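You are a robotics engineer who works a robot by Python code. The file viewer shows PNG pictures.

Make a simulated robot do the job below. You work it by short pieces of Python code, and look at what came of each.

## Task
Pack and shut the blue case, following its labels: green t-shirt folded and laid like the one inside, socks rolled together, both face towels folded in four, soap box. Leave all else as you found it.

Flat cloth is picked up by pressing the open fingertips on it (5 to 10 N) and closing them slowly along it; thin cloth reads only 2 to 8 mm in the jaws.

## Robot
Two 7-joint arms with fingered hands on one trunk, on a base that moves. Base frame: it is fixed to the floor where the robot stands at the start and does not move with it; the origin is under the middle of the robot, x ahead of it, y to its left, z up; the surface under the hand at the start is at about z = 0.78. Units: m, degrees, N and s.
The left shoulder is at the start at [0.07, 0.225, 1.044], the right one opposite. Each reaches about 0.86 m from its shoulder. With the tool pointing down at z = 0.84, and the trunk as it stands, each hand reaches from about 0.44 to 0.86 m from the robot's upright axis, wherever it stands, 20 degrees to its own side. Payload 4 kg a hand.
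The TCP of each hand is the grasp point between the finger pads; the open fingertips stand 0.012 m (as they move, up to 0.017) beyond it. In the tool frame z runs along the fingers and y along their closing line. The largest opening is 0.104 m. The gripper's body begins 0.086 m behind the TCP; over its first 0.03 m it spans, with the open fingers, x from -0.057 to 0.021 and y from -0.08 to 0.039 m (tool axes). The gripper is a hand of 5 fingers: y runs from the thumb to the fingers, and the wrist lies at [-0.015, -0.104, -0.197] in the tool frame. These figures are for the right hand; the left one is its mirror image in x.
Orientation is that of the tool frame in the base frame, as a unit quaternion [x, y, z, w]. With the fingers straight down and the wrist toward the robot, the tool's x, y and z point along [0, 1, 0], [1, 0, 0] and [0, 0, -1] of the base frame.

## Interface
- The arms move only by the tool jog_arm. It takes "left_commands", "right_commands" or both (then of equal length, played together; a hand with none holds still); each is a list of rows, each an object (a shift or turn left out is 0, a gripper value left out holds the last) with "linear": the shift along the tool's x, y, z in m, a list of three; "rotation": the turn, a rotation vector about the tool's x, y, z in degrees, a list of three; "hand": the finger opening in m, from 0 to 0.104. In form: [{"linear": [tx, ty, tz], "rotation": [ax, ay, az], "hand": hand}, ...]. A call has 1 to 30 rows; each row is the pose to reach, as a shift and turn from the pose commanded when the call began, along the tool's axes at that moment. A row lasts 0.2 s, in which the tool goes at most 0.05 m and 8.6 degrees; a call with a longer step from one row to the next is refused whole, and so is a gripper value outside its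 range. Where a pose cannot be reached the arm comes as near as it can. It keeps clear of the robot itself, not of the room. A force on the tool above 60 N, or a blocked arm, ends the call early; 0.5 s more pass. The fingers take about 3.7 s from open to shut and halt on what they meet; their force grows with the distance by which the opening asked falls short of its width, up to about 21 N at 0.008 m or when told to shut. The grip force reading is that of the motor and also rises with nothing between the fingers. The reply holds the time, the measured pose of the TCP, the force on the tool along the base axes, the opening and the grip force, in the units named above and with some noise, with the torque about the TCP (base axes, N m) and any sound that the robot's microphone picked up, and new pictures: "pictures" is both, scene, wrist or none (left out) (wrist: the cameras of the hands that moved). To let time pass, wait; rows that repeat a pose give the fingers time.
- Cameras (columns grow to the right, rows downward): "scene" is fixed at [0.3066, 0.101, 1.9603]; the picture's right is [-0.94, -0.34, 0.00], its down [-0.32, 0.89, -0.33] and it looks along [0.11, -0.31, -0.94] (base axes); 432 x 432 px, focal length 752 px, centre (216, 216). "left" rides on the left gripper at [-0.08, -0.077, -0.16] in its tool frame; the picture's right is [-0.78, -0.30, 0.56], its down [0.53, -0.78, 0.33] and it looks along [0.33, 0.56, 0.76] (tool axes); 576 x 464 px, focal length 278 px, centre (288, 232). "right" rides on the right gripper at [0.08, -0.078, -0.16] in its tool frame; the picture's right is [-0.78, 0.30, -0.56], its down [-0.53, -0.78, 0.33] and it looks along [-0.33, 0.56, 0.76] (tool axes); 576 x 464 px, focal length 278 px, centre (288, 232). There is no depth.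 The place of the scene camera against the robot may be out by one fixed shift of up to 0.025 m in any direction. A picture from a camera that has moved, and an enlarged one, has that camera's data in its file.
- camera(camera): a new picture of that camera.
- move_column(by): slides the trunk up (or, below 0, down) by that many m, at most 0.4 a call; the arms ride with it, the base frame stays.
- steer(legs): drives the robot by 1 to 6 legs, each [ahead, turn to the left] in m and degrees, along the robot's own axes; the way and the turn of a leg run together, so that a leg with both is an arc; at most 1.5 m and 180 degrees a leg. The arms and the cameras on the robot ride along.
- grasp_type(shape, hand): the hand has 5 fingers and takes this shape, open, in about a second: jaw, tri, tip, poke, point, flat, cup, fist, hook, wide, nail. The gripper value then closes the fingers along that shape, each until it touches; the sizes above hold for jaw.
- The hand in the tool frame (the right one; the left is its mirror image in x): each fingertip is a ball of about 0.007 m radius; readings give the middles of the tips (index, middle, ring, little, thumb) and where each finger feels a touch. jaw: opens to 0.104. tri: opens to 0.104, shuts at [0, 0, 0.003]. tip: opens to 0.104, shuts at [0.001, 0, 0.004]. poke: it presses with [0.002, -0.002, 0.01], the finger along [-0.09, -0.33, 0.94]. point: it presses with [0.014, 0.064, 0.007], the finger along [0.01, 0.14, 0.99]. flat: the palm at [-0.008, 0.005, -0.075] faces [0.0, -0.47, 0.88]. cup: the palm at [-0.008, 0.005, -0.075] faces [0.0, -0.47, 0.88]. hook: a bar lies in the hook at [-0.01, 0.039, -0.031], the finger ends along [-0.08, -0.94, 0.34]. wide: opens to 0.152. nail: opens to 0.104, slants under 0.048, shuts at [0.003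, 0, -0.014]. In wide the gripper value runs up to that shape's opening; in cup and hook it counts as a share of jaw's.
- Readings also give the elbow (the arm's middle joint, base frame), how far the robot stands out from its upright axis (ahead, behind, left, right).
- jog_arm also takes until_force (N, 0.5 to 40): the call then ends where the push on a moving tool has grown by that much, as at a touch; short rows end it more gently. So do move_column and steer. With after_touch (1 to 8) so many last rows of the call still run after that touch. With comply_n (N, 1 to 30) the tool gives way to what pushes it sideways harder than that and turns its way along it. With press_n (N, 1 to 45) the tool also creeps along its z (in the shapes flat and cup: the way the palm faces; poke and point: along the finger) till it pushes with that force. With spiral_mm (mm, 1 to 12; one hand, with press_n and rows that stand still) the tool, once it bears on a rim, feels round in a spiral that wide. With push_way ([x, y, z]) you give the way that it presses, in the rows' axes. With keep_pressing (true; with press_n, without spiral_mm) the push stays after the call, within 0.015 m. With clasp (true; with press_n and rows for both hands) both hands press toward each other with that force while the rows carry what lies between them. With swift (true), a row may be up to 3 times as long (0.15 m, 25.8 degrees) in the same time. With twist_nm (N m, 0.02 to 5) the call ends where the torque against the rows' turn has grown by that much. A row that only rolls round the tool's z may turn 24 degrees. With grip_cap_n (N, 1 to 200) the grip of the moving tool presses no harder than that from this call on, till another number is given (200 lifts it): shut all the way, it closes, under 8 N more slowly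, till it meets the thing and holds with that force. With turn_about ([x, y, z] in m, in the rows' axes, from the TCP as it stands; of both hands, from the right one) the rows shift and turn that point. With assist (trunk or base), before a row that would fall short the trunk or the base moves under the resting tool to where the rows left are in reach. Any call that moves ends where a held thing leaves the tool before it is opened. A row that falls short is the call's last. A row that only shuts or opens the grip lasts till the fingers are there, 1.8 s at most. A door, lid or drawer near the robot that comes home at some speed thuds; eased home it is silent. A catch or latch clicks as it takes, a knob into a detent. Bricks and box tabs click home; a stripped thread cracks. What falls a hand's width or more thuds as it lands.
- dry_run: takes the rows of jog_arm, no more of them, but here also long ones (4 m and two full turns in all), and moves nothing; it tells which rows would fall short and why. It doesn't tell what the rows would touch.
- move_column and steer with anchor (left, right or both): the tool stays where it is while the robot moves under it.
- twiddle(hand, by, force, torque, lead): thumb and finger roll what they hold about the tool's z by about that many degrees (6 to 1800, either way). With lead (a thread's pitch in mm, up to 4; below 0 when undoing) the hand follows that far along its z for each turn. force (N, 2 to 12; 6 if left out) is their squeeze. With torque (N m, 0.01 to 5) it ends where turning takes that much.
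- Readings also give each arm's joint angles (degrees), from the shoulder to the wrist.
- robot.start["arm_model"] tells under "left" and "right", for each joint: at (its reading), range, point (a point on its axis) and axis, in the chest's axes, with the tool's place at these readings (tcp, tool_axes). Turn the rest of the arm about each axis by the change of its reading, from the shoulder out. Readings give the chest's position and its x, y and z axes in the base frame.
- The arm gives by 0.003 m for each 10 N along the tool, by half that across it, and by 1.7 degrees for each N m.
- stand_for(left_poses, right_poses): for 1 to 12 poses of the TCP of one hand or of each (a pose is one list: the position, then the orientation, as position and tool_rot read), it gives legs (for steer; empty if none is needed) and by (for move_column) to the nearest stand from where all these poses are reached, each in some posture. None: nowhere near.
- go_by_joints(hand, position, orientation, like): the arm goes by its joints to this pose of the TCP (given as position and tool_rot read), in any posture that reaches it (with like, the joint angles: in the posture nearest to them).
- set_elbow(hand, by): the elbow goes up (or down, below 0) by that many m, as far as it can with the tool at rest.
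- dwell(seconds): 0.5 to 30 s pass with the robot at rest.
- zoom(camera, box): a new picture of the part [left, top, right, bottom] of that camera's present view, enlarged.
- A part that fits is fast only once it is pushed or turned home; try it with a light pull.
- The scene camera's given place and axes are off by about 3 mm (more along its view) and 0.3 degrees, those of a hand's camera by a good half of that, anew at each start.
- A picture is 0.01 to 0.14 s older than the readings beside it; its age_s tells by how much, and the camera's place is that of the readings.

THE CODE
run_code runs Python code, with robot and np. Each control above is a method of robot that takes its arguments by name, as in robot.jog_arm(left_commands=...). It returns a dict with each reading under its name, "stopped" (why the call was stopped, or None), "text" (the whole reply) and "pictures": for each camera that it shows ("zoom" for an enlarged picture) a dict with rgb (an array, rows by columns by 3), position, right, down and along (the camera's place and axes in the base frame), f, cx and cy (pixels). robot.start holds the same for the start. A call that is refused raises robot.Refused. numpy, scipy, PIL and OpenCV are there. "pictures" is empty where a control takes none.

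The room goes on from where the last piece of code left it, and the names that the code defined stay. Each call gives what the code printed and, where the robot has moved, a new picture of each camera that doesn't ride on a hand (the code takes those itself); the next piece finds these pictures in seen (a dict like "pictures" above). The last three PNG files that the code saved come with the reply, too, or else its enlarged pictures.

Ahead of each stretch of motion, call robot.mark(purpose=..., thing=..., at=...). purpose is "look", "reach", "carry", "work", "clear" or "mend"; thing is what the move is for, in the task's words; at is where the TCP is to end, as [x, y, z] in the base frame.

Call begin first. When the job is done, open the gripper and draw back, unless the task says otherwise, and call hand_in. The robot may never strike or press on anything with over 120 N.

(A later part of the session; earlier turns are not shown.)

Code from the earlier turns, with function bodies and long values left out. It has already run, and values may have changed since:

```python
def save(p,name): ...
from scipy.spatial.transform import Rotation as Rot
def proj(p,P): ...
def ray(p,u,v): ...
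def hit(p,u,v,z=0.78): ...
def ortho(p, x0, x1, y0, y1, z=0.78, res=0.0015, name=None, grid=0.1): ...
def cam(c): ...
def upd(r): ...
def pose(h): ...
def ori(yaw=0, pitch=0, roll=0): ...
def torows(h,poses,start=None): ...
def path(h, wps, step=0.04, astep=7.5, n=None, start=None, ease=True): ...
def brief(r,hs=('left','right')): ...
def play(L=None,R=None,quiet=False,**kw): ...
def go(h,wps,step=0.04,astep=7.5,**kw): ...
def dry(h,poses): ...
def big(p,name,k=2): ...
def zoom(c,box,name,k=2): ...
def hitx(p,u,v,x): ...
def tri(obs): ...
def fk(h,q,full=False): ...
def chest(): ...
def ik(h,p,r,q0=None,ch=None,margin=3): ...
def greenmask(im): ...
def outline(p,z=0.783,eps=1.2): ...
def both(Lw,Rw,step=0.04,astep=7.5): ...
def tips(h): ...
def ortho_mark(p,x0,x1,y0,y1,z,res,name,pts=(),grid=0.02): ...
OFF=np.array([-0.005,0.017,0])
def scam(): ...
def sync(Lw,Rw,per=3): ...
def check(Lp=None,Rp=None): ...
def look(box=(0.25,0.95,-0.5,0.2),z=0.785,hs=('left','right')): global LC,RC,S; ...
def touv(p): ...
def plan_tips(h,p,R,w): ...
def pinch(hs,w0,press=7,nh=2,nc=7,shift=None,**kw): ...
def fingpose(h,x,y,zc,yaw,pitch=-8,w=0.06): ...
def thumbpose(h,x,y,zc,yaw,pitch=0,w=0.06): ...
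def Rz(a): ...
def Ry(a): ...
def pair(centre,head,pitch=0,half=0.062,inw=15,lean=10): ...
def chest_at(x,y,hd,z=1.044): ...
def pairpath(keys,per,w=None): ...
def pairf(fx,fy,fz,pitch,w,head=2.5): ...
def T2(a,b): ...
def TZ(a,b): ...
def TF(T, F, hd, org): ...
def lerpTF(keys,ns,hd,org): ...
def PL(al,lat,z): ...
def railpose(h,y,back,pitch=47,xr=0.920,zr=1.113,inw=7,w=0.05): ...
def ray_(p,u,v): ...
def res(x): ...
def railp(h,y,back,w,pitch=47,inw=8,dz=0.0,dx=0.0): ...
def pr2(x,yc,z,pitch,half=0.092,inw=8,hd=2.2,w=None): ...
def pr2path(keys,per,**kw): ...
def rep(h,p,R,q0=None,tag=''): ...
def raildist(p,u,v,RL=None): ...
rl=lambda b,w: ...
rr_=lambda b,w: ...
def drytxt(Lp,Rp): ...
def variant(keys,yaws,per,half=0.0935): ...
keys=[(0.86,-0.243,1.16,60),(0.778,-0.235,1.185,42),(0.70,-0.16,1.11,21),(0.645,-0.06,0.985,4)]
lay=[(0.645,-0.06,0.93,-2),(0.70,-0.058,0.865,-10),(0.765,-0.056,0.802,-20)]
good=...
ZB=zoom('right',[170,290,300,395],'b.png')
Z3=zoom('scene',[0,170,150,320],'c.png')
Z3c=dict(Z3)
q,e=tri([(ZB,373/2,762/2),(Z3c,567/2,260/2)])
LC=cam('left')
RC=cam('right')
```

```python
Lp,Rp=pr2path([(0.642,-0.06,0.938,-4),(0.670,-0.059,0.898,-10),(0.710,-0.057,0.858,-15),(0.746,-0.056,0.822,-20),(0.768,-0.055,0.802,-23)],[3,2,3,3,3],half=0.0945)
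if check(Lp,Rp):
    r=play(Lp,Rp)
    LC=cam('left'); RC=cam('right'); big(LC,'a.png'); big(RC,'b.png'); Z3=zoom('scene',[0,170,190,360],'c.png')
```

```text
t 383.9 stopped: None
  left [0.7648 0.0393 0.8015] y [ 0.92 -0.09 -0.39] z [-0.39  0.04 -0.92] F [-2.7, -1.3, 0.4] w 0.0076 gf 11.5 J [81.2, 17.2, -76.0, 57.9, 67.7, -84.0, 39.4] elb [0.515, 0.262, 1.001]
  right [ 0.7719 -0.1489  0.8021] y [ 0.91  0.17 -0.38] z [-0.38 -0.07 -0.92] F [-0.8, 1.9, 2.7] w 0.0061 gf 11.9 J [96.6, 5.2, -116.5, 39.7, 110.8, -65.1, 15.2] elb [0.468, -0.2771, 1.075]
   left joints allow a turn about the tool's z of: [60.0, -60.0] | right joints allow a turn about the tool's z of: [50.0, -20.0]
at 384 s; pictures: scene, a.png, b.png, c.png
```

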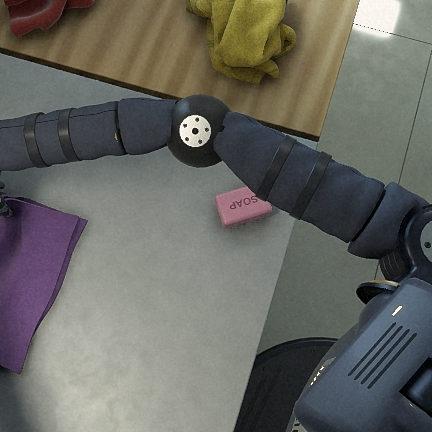

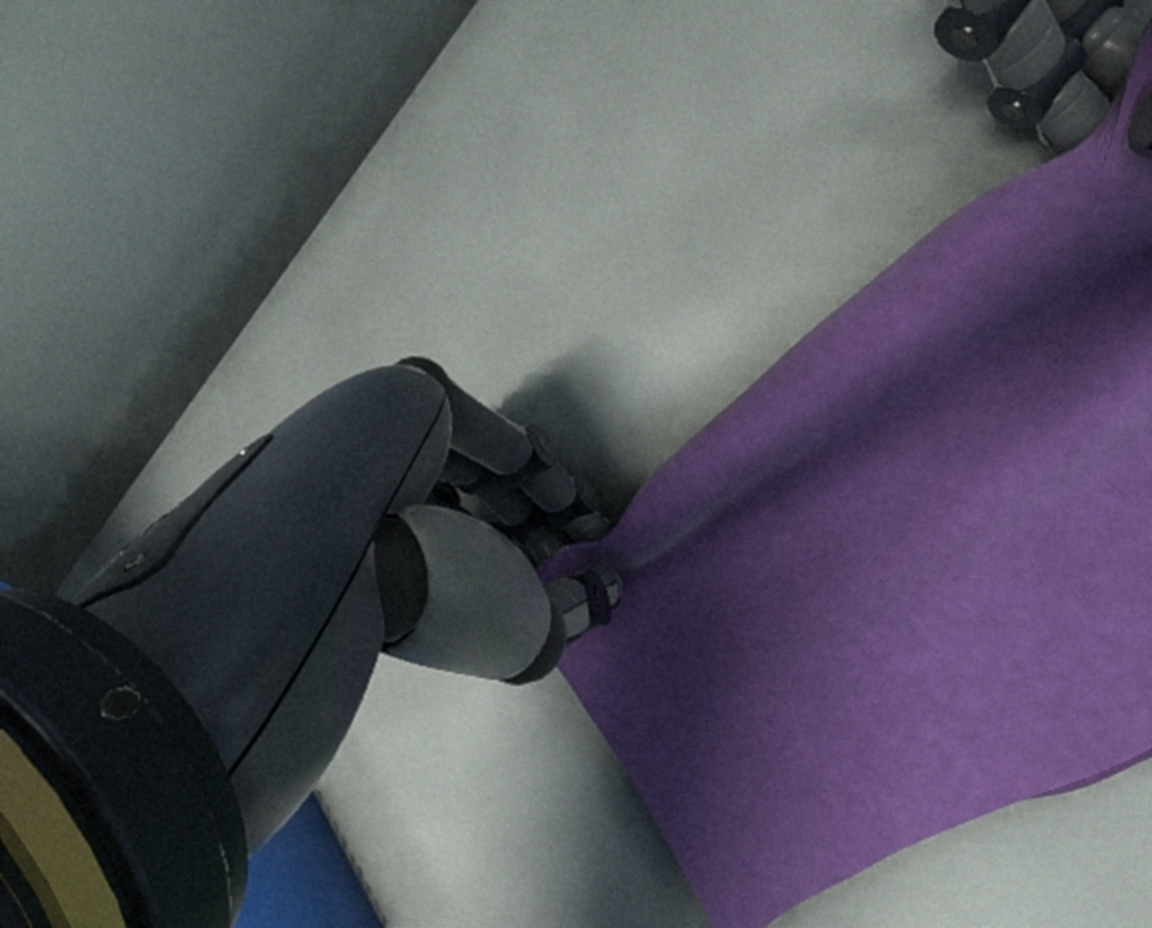

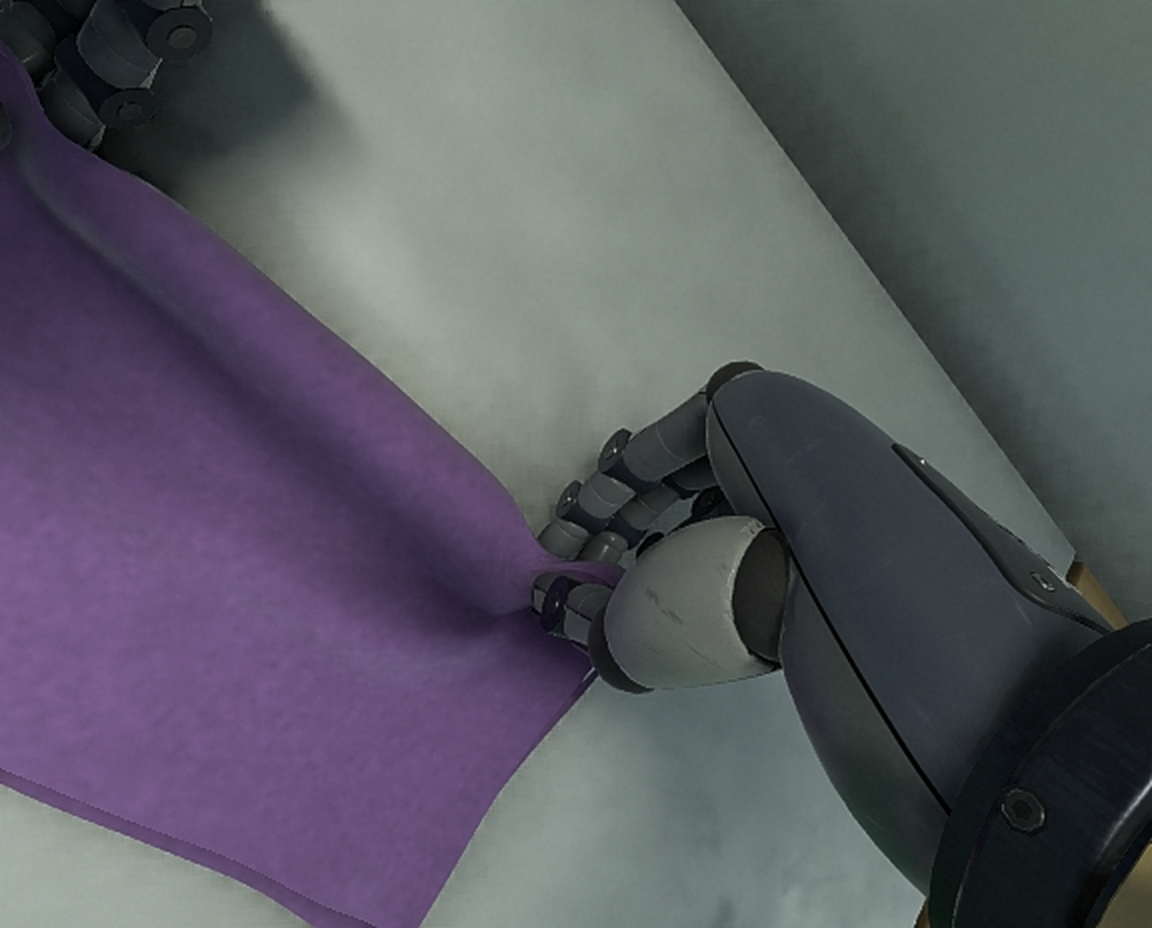

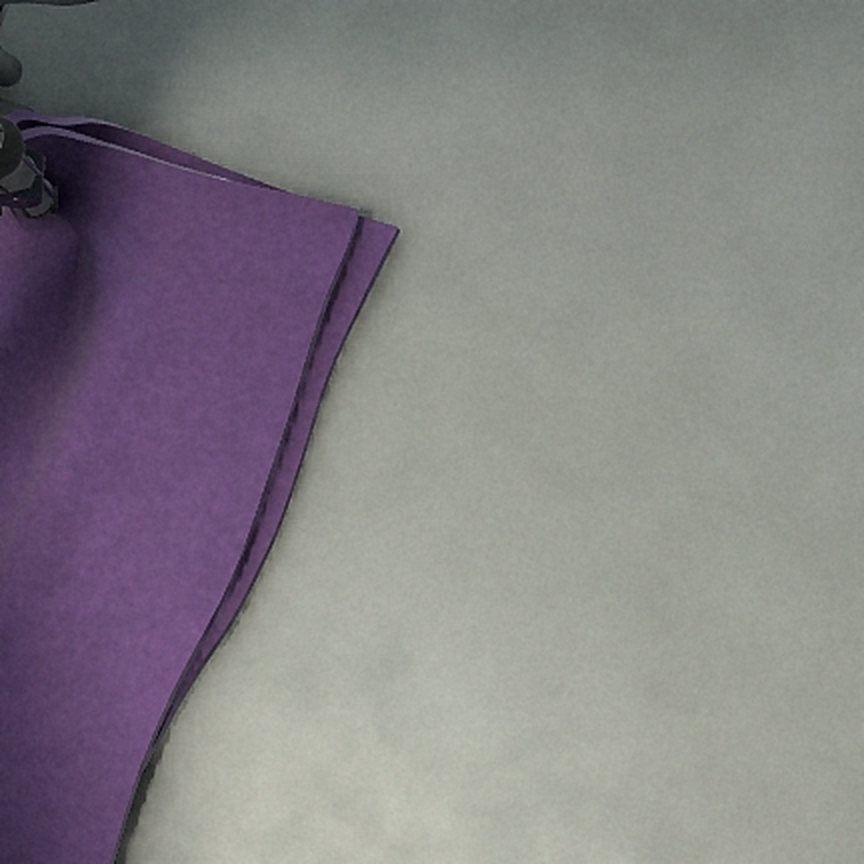

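```python
robot.mark(purpose='clear',thing='purple face towel',at=[0.748,0.0,0.89])
a1,b1=pr2(0.781,-0.055,0.806,-19,half=0.0945,w=0.035)
b1=(b1[0]+[-0.004,0,0],b1[1],b1[2])
a2,b2=pr2(0.785,-0.055,0.845,-13,half=0.096,w=0.048)
Lw=[a1,a2,((0.765,0.03,0.885),ori(-45,-5),0.05),((0.748,0.005,0.89),ori(-88,0),0.05)]
Rw=[b1,b2,((0.715,-0.145,0.885),ori(50,-5),0.05),((0.66,-0.115,0.89),ori(92,0),0.05)]
Lp,Rp=sync(Lw,Rw,[4,2,5,6])
if check(Lp,Rp):
    r=play(Lp,Rp)
    look(box=(0.58,0.85,-0.24,0.12),z=0.787)
```

```text
t 388.5 stopped: None
  left [0.7481 0.005  0.8904] y [ 0.04 -1.    0.  ] z [-0.01 -0.   -1.  ] F [-1.8, 0.9, -2.4] w 0.049 gf 0.0 J [81.6, 20.4, -62.3, 57.3, 97.2, -81.1, -47.7] elb [0.513, 0.282, 1.009]
  right [ 0.6602 -0.1158  0.8899] y [-0.03  1.    0.  ] z [-0.01  0.   -1.  ] F [0.3, 0.6, 0.2] w 0.0499 gf 0.0 J [95.2, 27.9, -91.3, 72.8, 124.8, -71.0, -57.6] elb [0.425, -0.398, 1.073]
   left joints allow a turn about the tool's z of: [30.0, -180.0] | right joints allow a turn about the tool's z of: [230.0, -60.0]
at 389 s; pictures: scene, a.png, b.png, c.png
```

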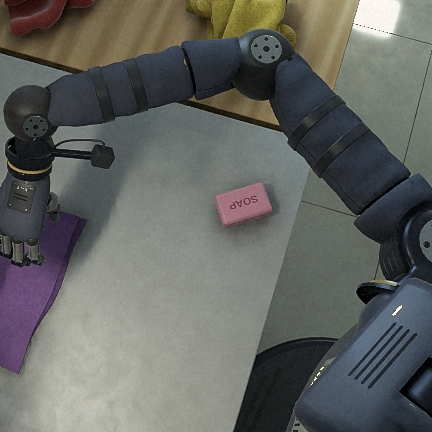

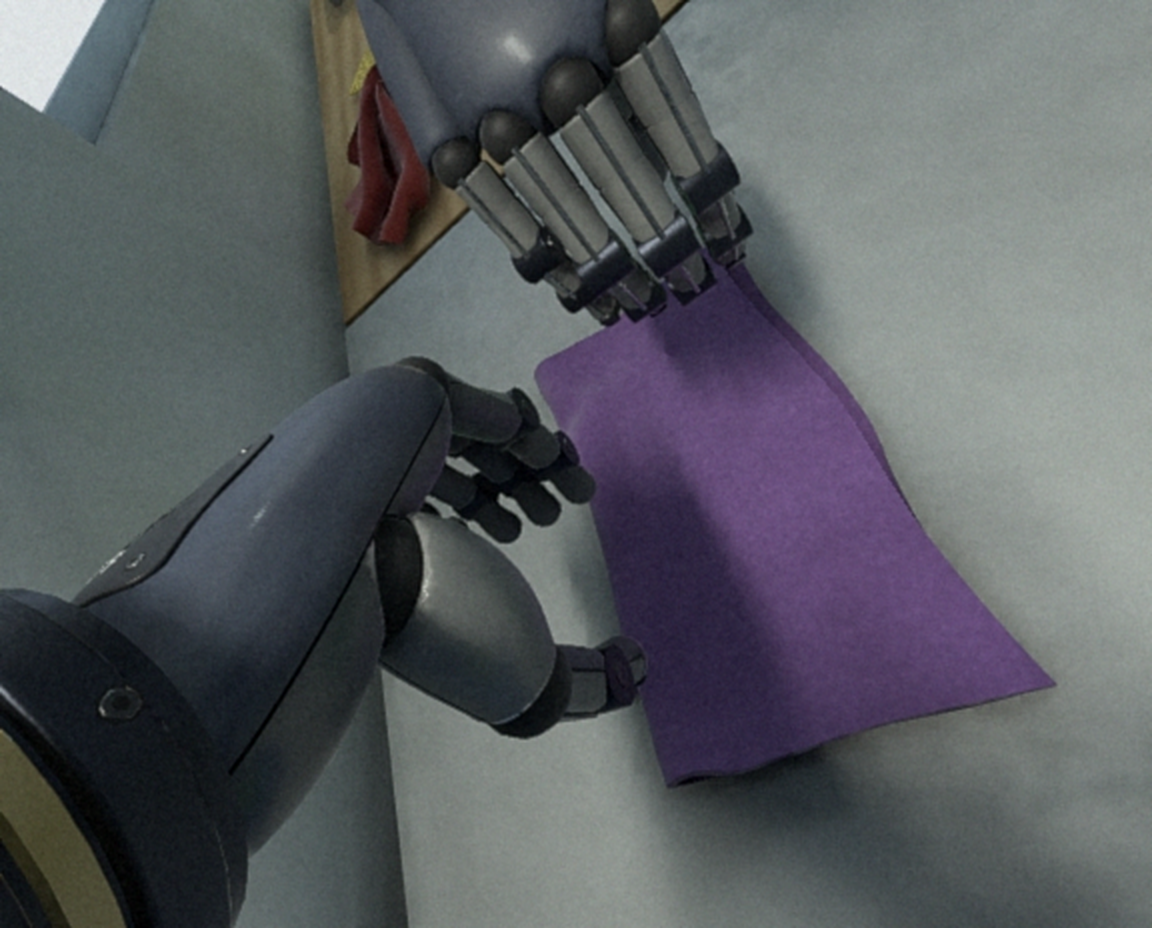

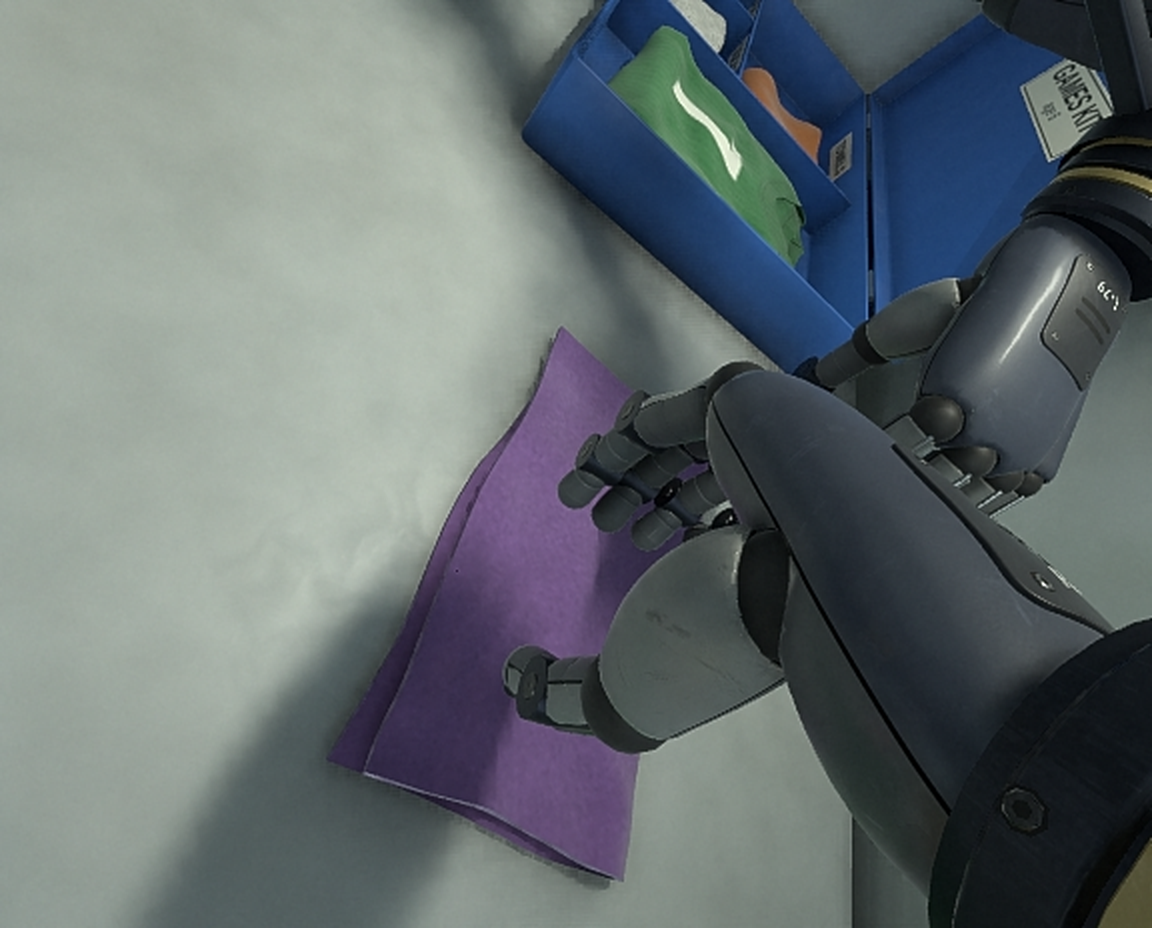

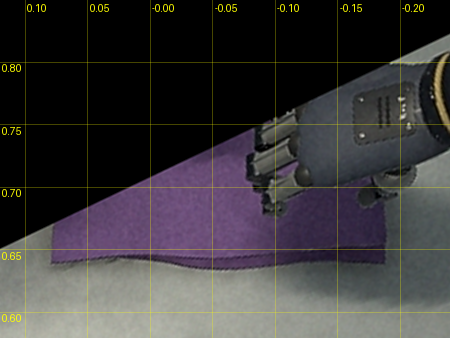

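```python
for nm,a,b in [('free L',(1056,684),(562,326)),('fold R',(537,370),(623,880))]:
    q,e=tri([(LC,a[0]/2,a[1]/2),(RC,b[0]/2,b[1]/2)]); print(nm,np.round(q,4),e)
print('top free R',hit(RC,364/2,773/2,0.79),'low free R',hit(RC,327/2,760/2,0.785))
print('fold L',hit(LC,670/2,786/2,0.79),hit(LC,670/2,786/2,0.80))
ortho(LC,0.60,0.83,-0.22,0.11,z=0.79,res=0.0004,name='a.png',grid=0.02)
ortho(RC,0.60,0.83,-0.22,0.11,z=0.79,res=0.0004,name='b.png',grid=0.02)
```

```text
free L [0.6403 0.0794 0.7939] [0.0005, 0.0005]
fold R [ 0.7904 -0.1887  0.7951] [0.001, 0.001]
top free R [ 0.65653014 -0.1907439   0.79      ] low free R [ 0.64183852 -0.19157589  0.785     ]
fold L [0.79152647 0.07006125 0.79      ] [0.78669615 0.07043865 0.8       ]
at 389 s; pictures: a.png, b.png
```

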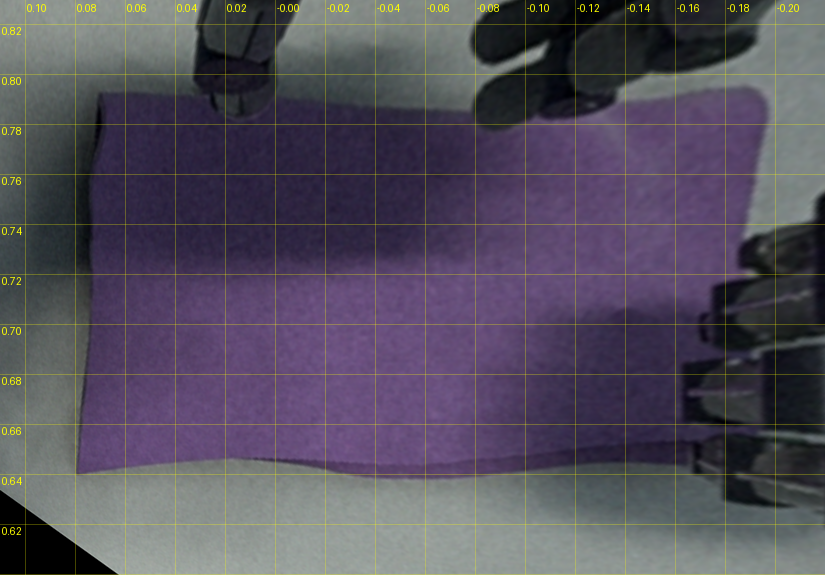

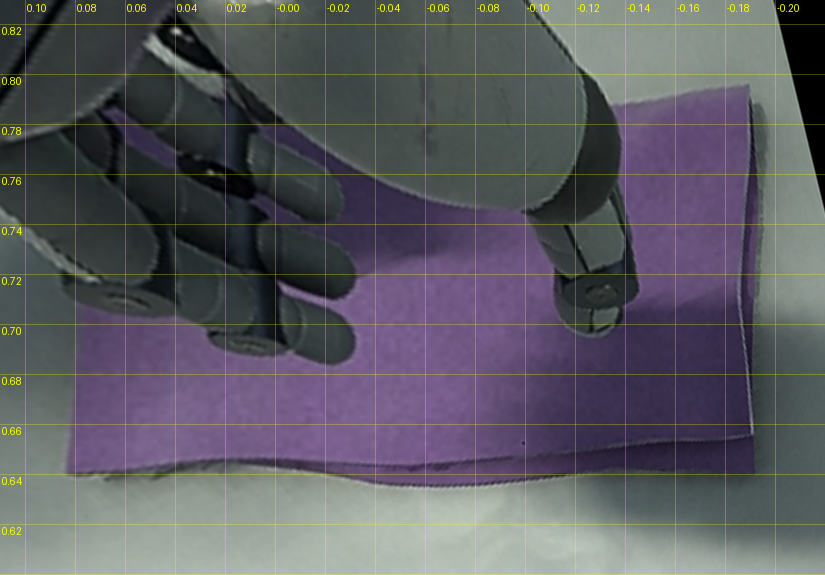

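```python
def rg(y,z,tilt=0,w=None,xl=0.757,xr=0.667):
    # two hands facing each other on a ridge along x; tilt>0: tips point to -y
    G=Rot.from_euler('x',-tilt,degrees=True)
    L=(np.array([xl,y,z]),G*Rot.from_euler('y',5,degrees=True)*ori(-89.7,0),w)
    R=(np.array([xr,y,z]),G*Rot.from_euler('y',-3,degrees=True)*ori(90.3,0),w)
    return L,R
def rgpath(keys,per,**kw):
    W=[rg(*k,**kw) for k in keys]; return sync([w[0] for w in W],[w[1] for w in W],per)
l,r_=rg(0,0.8,15); print(l[1].apply([0,0,1]),r_[1].apply([0,0,1]))
robot.mark(purpose='work',thing='purple face towel',at=[0.757,-0.061,0.793])
a1,b1=rg(-0.061,0.845,0,0.05); a2,b2=rg(-0.061,0.80,0,0.05)
a1=(a1[0]+[0,0.012,0],)+a1[1:]; b1=(b1[0]+[0,-0.010,0],)+b1[1:]
Lp,Rp=sync([a1,a2],[b1,b2],[3,4])
Lq,Rq=rgpath([(-0.061,0.845,0),(-0.061,0.80,0),(-0.061,0.93,0),(0.0,0.885,5),(0.085,0.806,15)],[3,4,5,4,5])
print(drytxt(Lq,Rq))
if check(Lp,Rp):
    r=play(Lp,Rp)
    LC=cam('left'); RC=cam('right'); big(LC,'a.png'); big(RC,'b.png')
    print(np.round(tips('left'),4),np.round(tips('right'),4))
```

```text
[-0.08715574 -0.25783416 -0.96225019] [ 0.05233596 -0.25846434 -0.96460206]
every row is in reach
t 390.5 stopped: None
  left [ 0.757  -0.0604  0.8   ] y [ 0. -1. -0.] z [-0.09  0.   -1.  ] F [-2.0, -1.5, -0.3] w 0.0492 gf 0.0 J [78.1, 4.3, -63.2, 33.2, 96.0, -78.1, -59.4] elb [0.514, 0.19, 0.986]
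  right [ 0.6673 -0.0611  0.7998] y [-0.01  1.   -0.01] z [ 0.05 -0.01 -1.  ] F [-0.8, 0.6, 2.8] w 0.0501 gf 0.1 J [88.7, 22.1, -96.4, 73.4, 118.9, -57.2, -56.3] elb [0.442, -0.368, 1.036]
   left joints allow a turn about the tool's z of: [0.0, -100.0] | right joints allow a turn about the tool's z of: [30.0, -70.0]
[[ 0.7506 -0.091   0.7963]
 [ 0.7679 -0.0935  0.7953]
 [ 0.7846 -0.0916  0.797 ]
 [ 0.8015 -0.094   0.8076]
 [ 0.7561 -0.0279  0.797 ]] [[ 0.6605 -0.0288  0.7955]
 [ 0.6785 -0.0288  0.7966]
 [ 0.6952 -0.0283  0.8015]
 [ 0.7092 -0.0263  0.814 ]
 [ 0.6681 -0.0941  0.7971]]
at 391 s; pictures: scene, a.png, b.png
```

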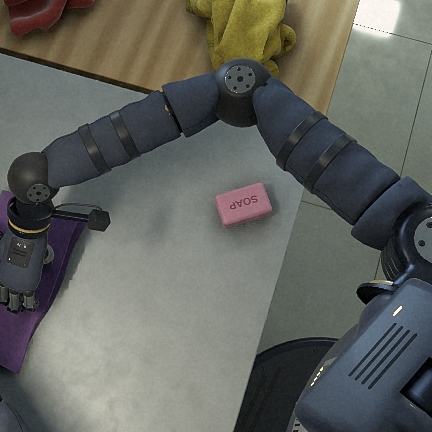

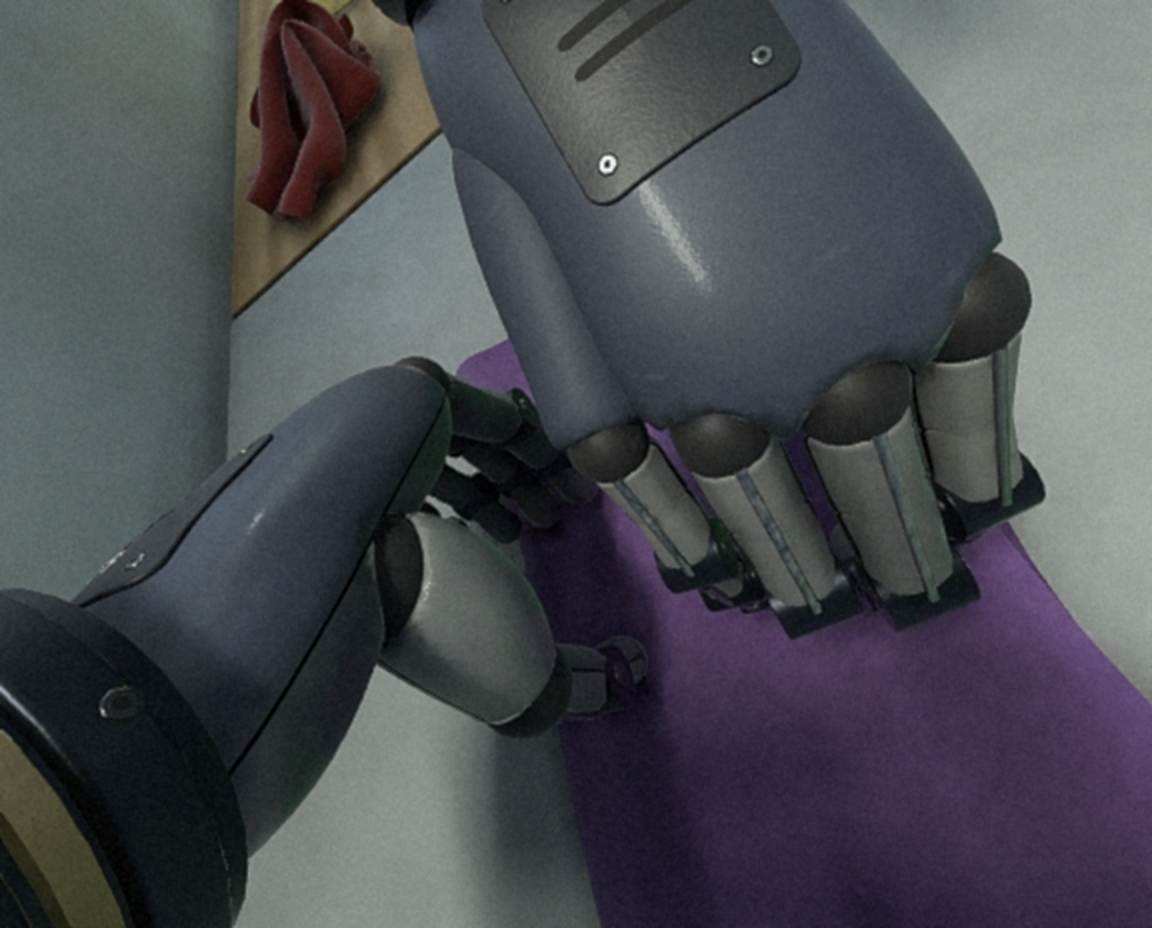

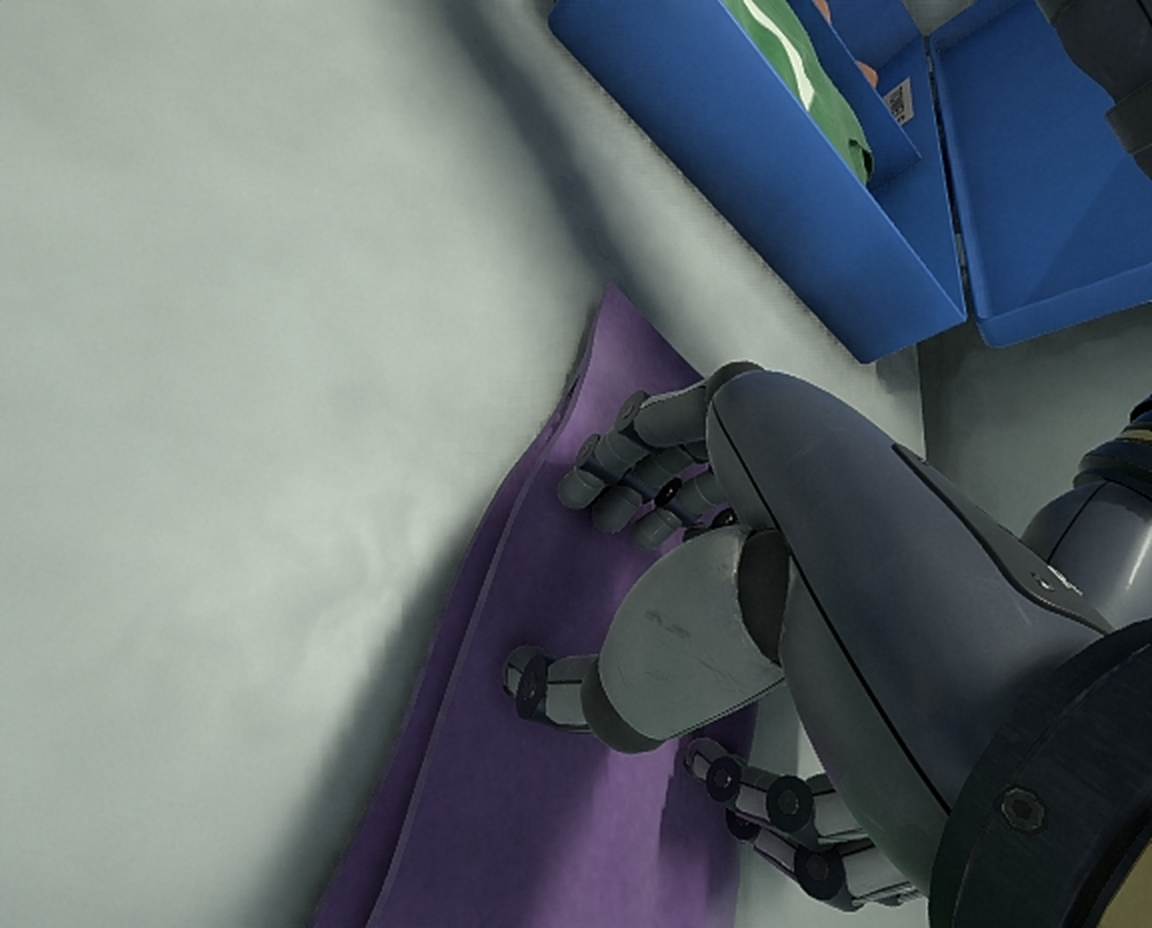

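```python
S0=zoom('scene',[0,180,210,390],'c.png')
r=pinch(['left','right'],0.05,press=6.5,nh=3,nc=8,grip_cap_n=15)
LC=cam('left'); RC=cam('right'); big(LC,'a.png'); big(RC,'b.png'); S1=zoom('scene',[0,180,210,390],'c.png')
print(np.round(tips('left'),4),np.round(tips('right'),4))
```

```text
t 394.8 stopped: None
  left [ 0.7557 -0.0619  0.7954] y [ 0.   -1.    0.01] z [-0.08 -0.01 -1.  ] F [-2.2, -3.4, 7.1] w 0.0201 gf 14.2 J [77.5, 4.2, -62.9, 33.1, 95.8, -77.6, -60.0] elb [0.514, 0.19, 0.982]
  right [ 0.667  -0.0606  0.7967] y [-0.01  1.    0.  ] z [ 0.06  0.   -1.  ] F [1.1, 1.2, 7.7] w 0.0173 gf 15.0 J [88.0, 22.3, -96.1, 73.5, 118.6, -56.6, -56.6] elb [0.441, -0.369, 1.032]
   left joints allow a turn about the tool's z of: [0.0, -100.0] | right joints allow a turn about the tool's z of: [30.0, -70.0]
[[ 0.7504 -0.0772  0.7927]
 [ 0.7667 -0.0801  0.7919]
 [ 0.7837 -0.0764  0.7922]
 [ 0.799  -0.0764  0.8037]
 [ 0.7535 -0.055   0.7952]] [[ 0.661  -0.045   0.7919]
 [ 0.6778 -0.0447  0.7942]
 [ 0.6949 -0.0471  0.7972]
 [ 0.7092 -0.0465  0.8118]
 [ 0.6649 -0.0697  0.7949]]
at 395 s; pictures: scene, a.png, b.png, c.png
```

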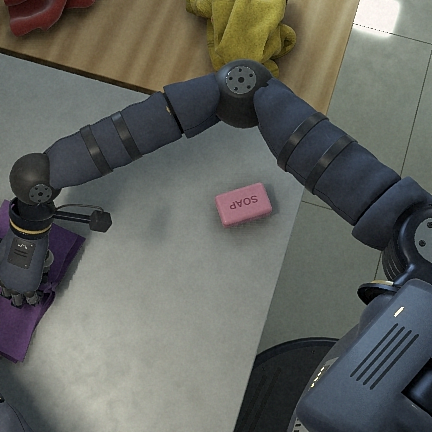

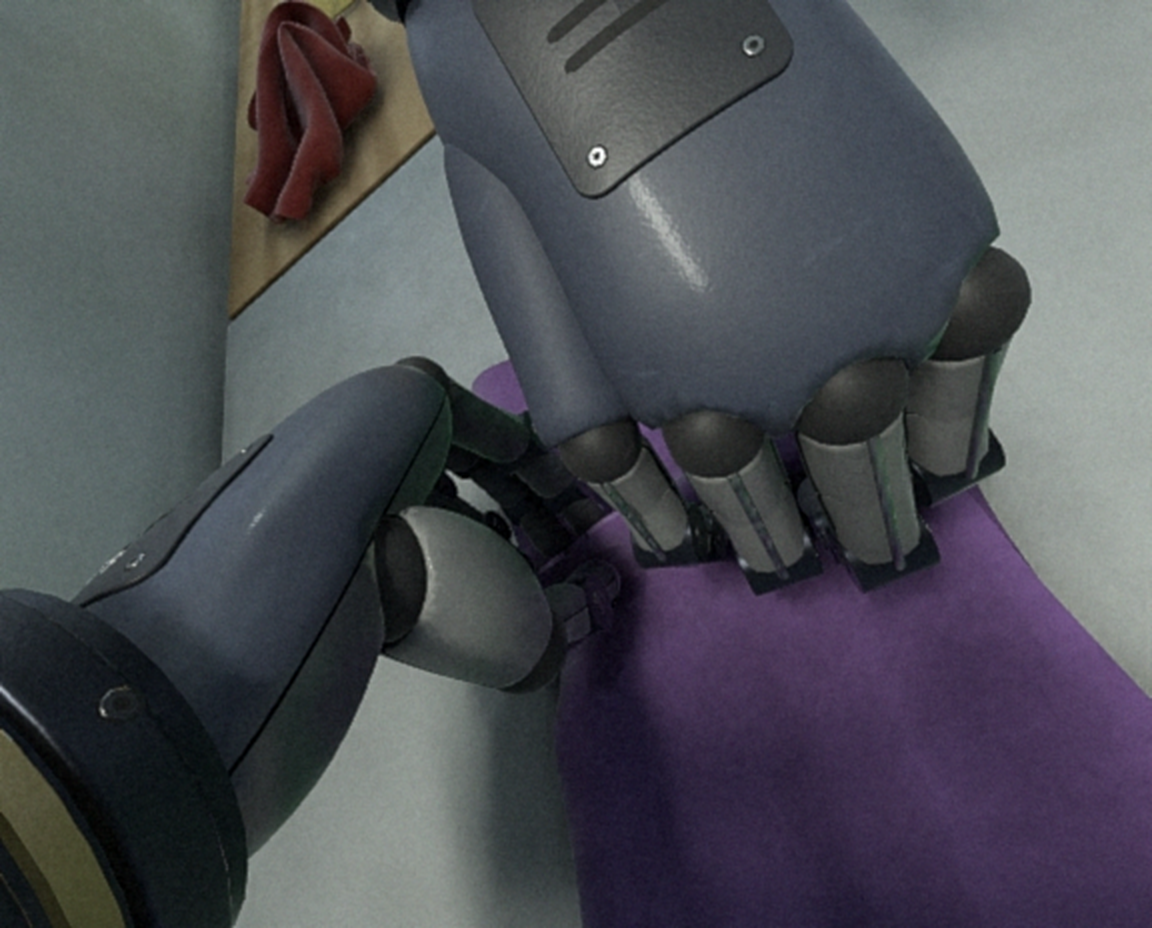

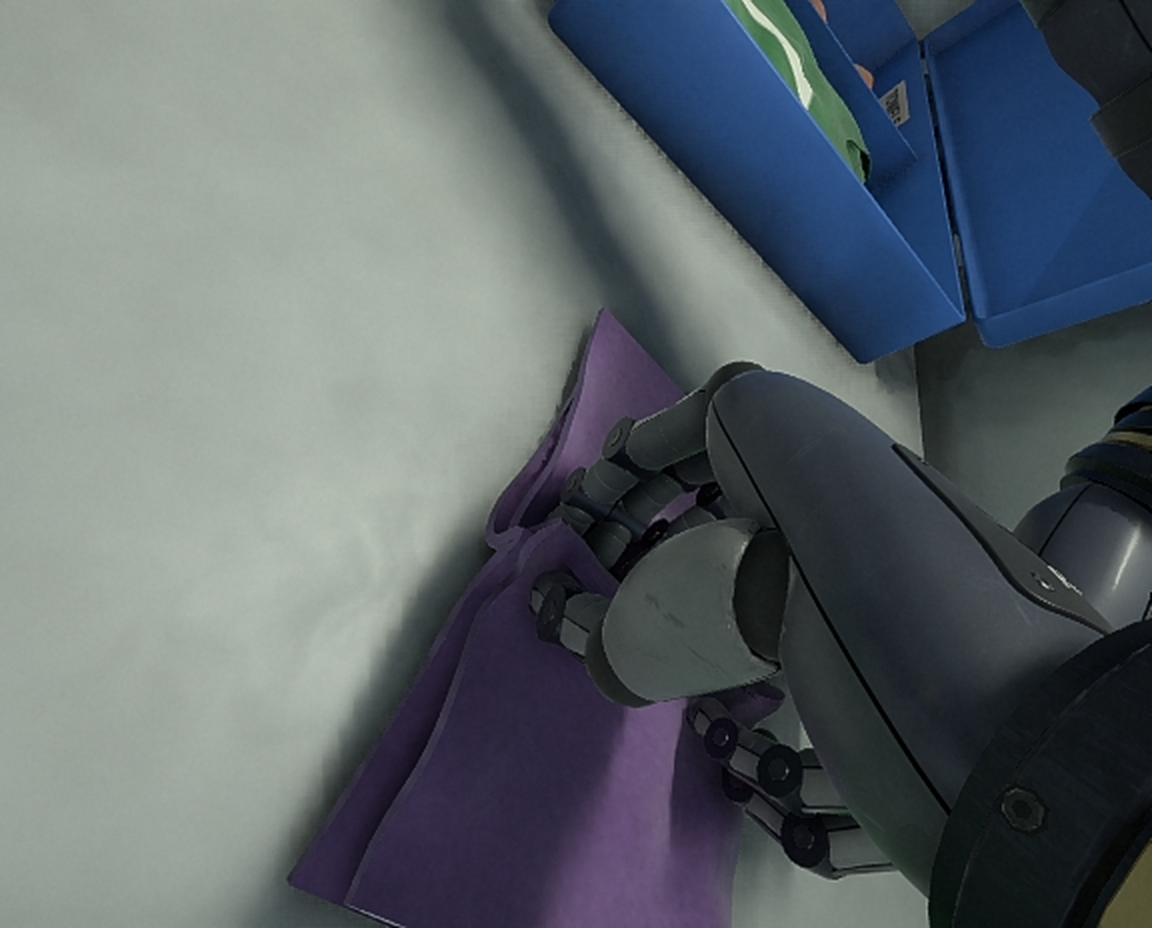

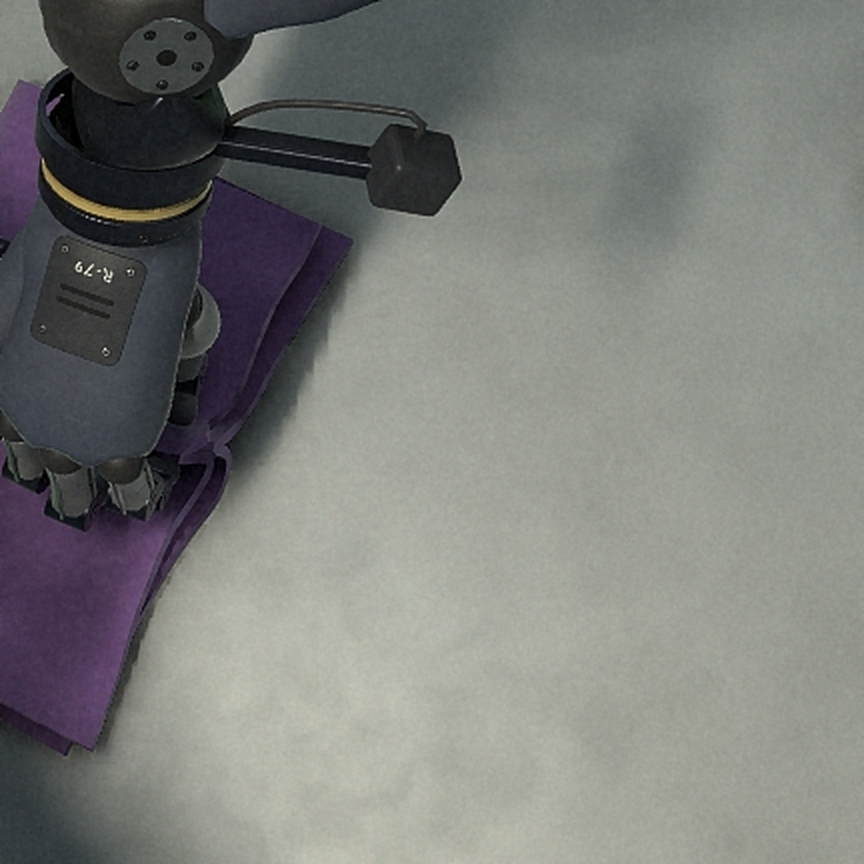

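```python
def sc(Z):
    Zc=dict(Z); Zc['position']=Z['position']+OFF; return Zc
for nm,u,v,z in[('top free L',93,749,0.793),('low free L',68,754,0.785),('top free R',321,224,0.79),('low free R',353,240,0.785),('fold R',22,80,0.797),('ridge free',222,445,0.805)]:
    print(nm,np.round(hit(sc(S1),u/2,v/2,z),4))
print(hit(RC,604/2,309/2,0.793),hit(RC,347/2,904/2,0.79),hit(RC,288/2,880/2,0.785))
ortho(sc(S1),0.60,0.83,-0.22,0.11,z=0.79,res=0.0004,name='a.png',grid=0.02)
ortho(sc(S0),0.60,0.83,-0.22,0.11,z=0.79,res=0.0004,name='b.png',grid=0.02)
```

```text
top free L [0.6397 0.0606 0.793 ]
low free L [0.6501 0.0651 0.785 ]
top free R [ 0.6432 -0.159   0.79  ]
low free R [ 0.63   -0.1584  0.785 ]
fold R [ 0.7782 -0.1718  0.797 ]
ridge free [ 0.6388 -0.0608  0.805 ]
[0.64243348 0.06072435 0.793     ] [ 0.64543204 -0.16203826  0.79      ] [ 0.63140048 -0.16164798  0.785     ]
at 395 s; pictures: a.png, b.png
```

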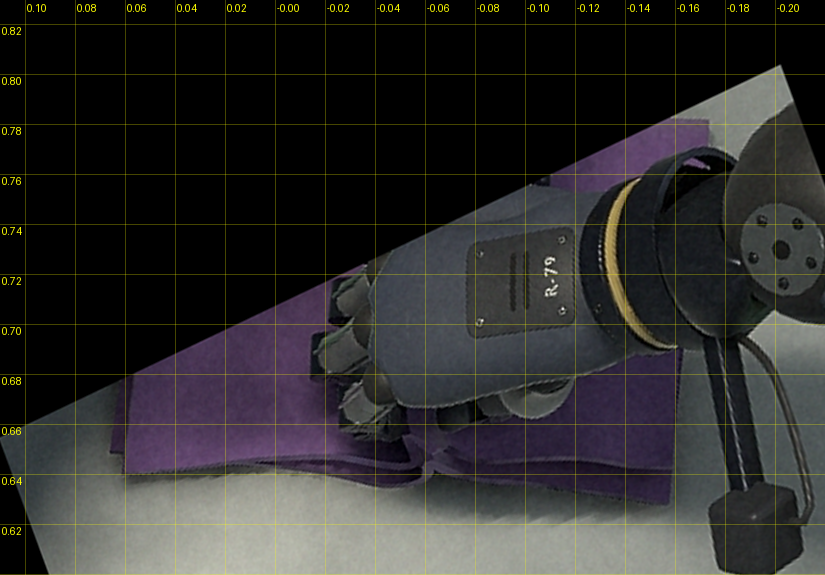

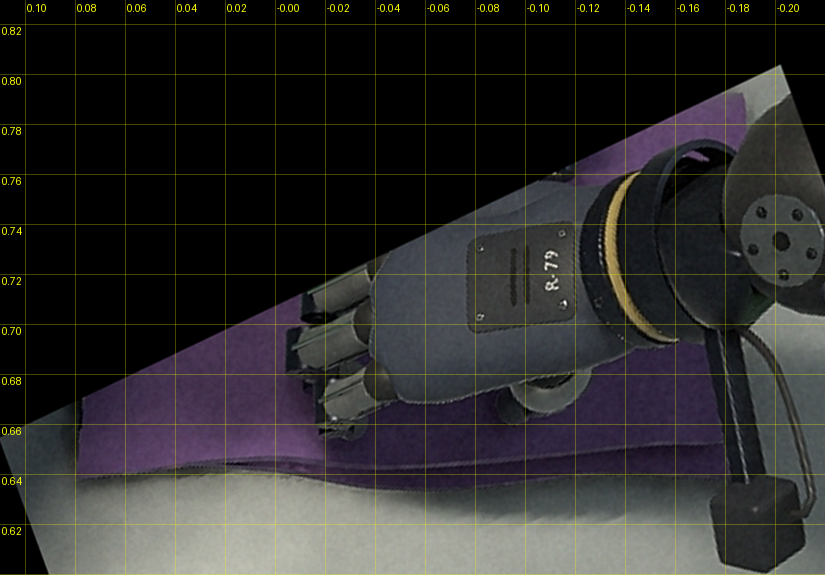

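```python
def rg2(y,z,tilt=0,w=None,dx=0.0,dyl=0.007):
    L,R=rg(y,z,tilt,w,xl=0.756+dx,xr=0.667+dx); return (L[0]+[0,dyl,0],L[1],L[2]),R
def rgpath2(keys,per):
    W=[rg2(*k) for k in keys]; return sync([w[0] for w in W],[w[1] for w in W],per)
Lp,Rp=rgpath2([(-0.061,0.85,0,None,-0.003,0.002),(-0.075,0.905,0,None,-0.015,0.006),(-0.095,0.928,0,None,-0.025,0.007)],[3,3,3])
if check(Lp,Rp):
    r=play(Lp,Rp)
    LC=cam('left'); RC=cam('right'); big(LC,'a.png'); big(RC,'b.png'); S1=zoom('scene',[0,160,180,340],'c.png')
```

```text
t 397.3 stopped: None
  left [ 0.7317 -0.0881  0.9226] y [ 0.   -1.   -0.01] z [-0.09  0.01 -1.  ] F [-2.8, -1.4, -1.4] w 0.0141 gf 15.0 J [86.8, 4.1, -59.7, 41.6, 95.0, -85.8, -45.7] elb [0.52, 0.189, 1.037]
  right [ 0.6435 -0.095   0.9246] y [-0.01  1.   -0.01] z [ 0.05 -0.01 -1.  ] F [2.0, 2.5, 0.9] w 0.0123 gf 14.9 J [100.2, 29.2, -92.2, 80.5, 123.8, -67.2, -50.4] elb [0.418, -0.404, 1.098]
   left joints allow a turn about the tool's z of: [10.0, -100.0] | right joints allow a turn about the tool's z of: [200.0, -90.0]
at 399 s; pictures: scene, a.png, b.png, c.png
```

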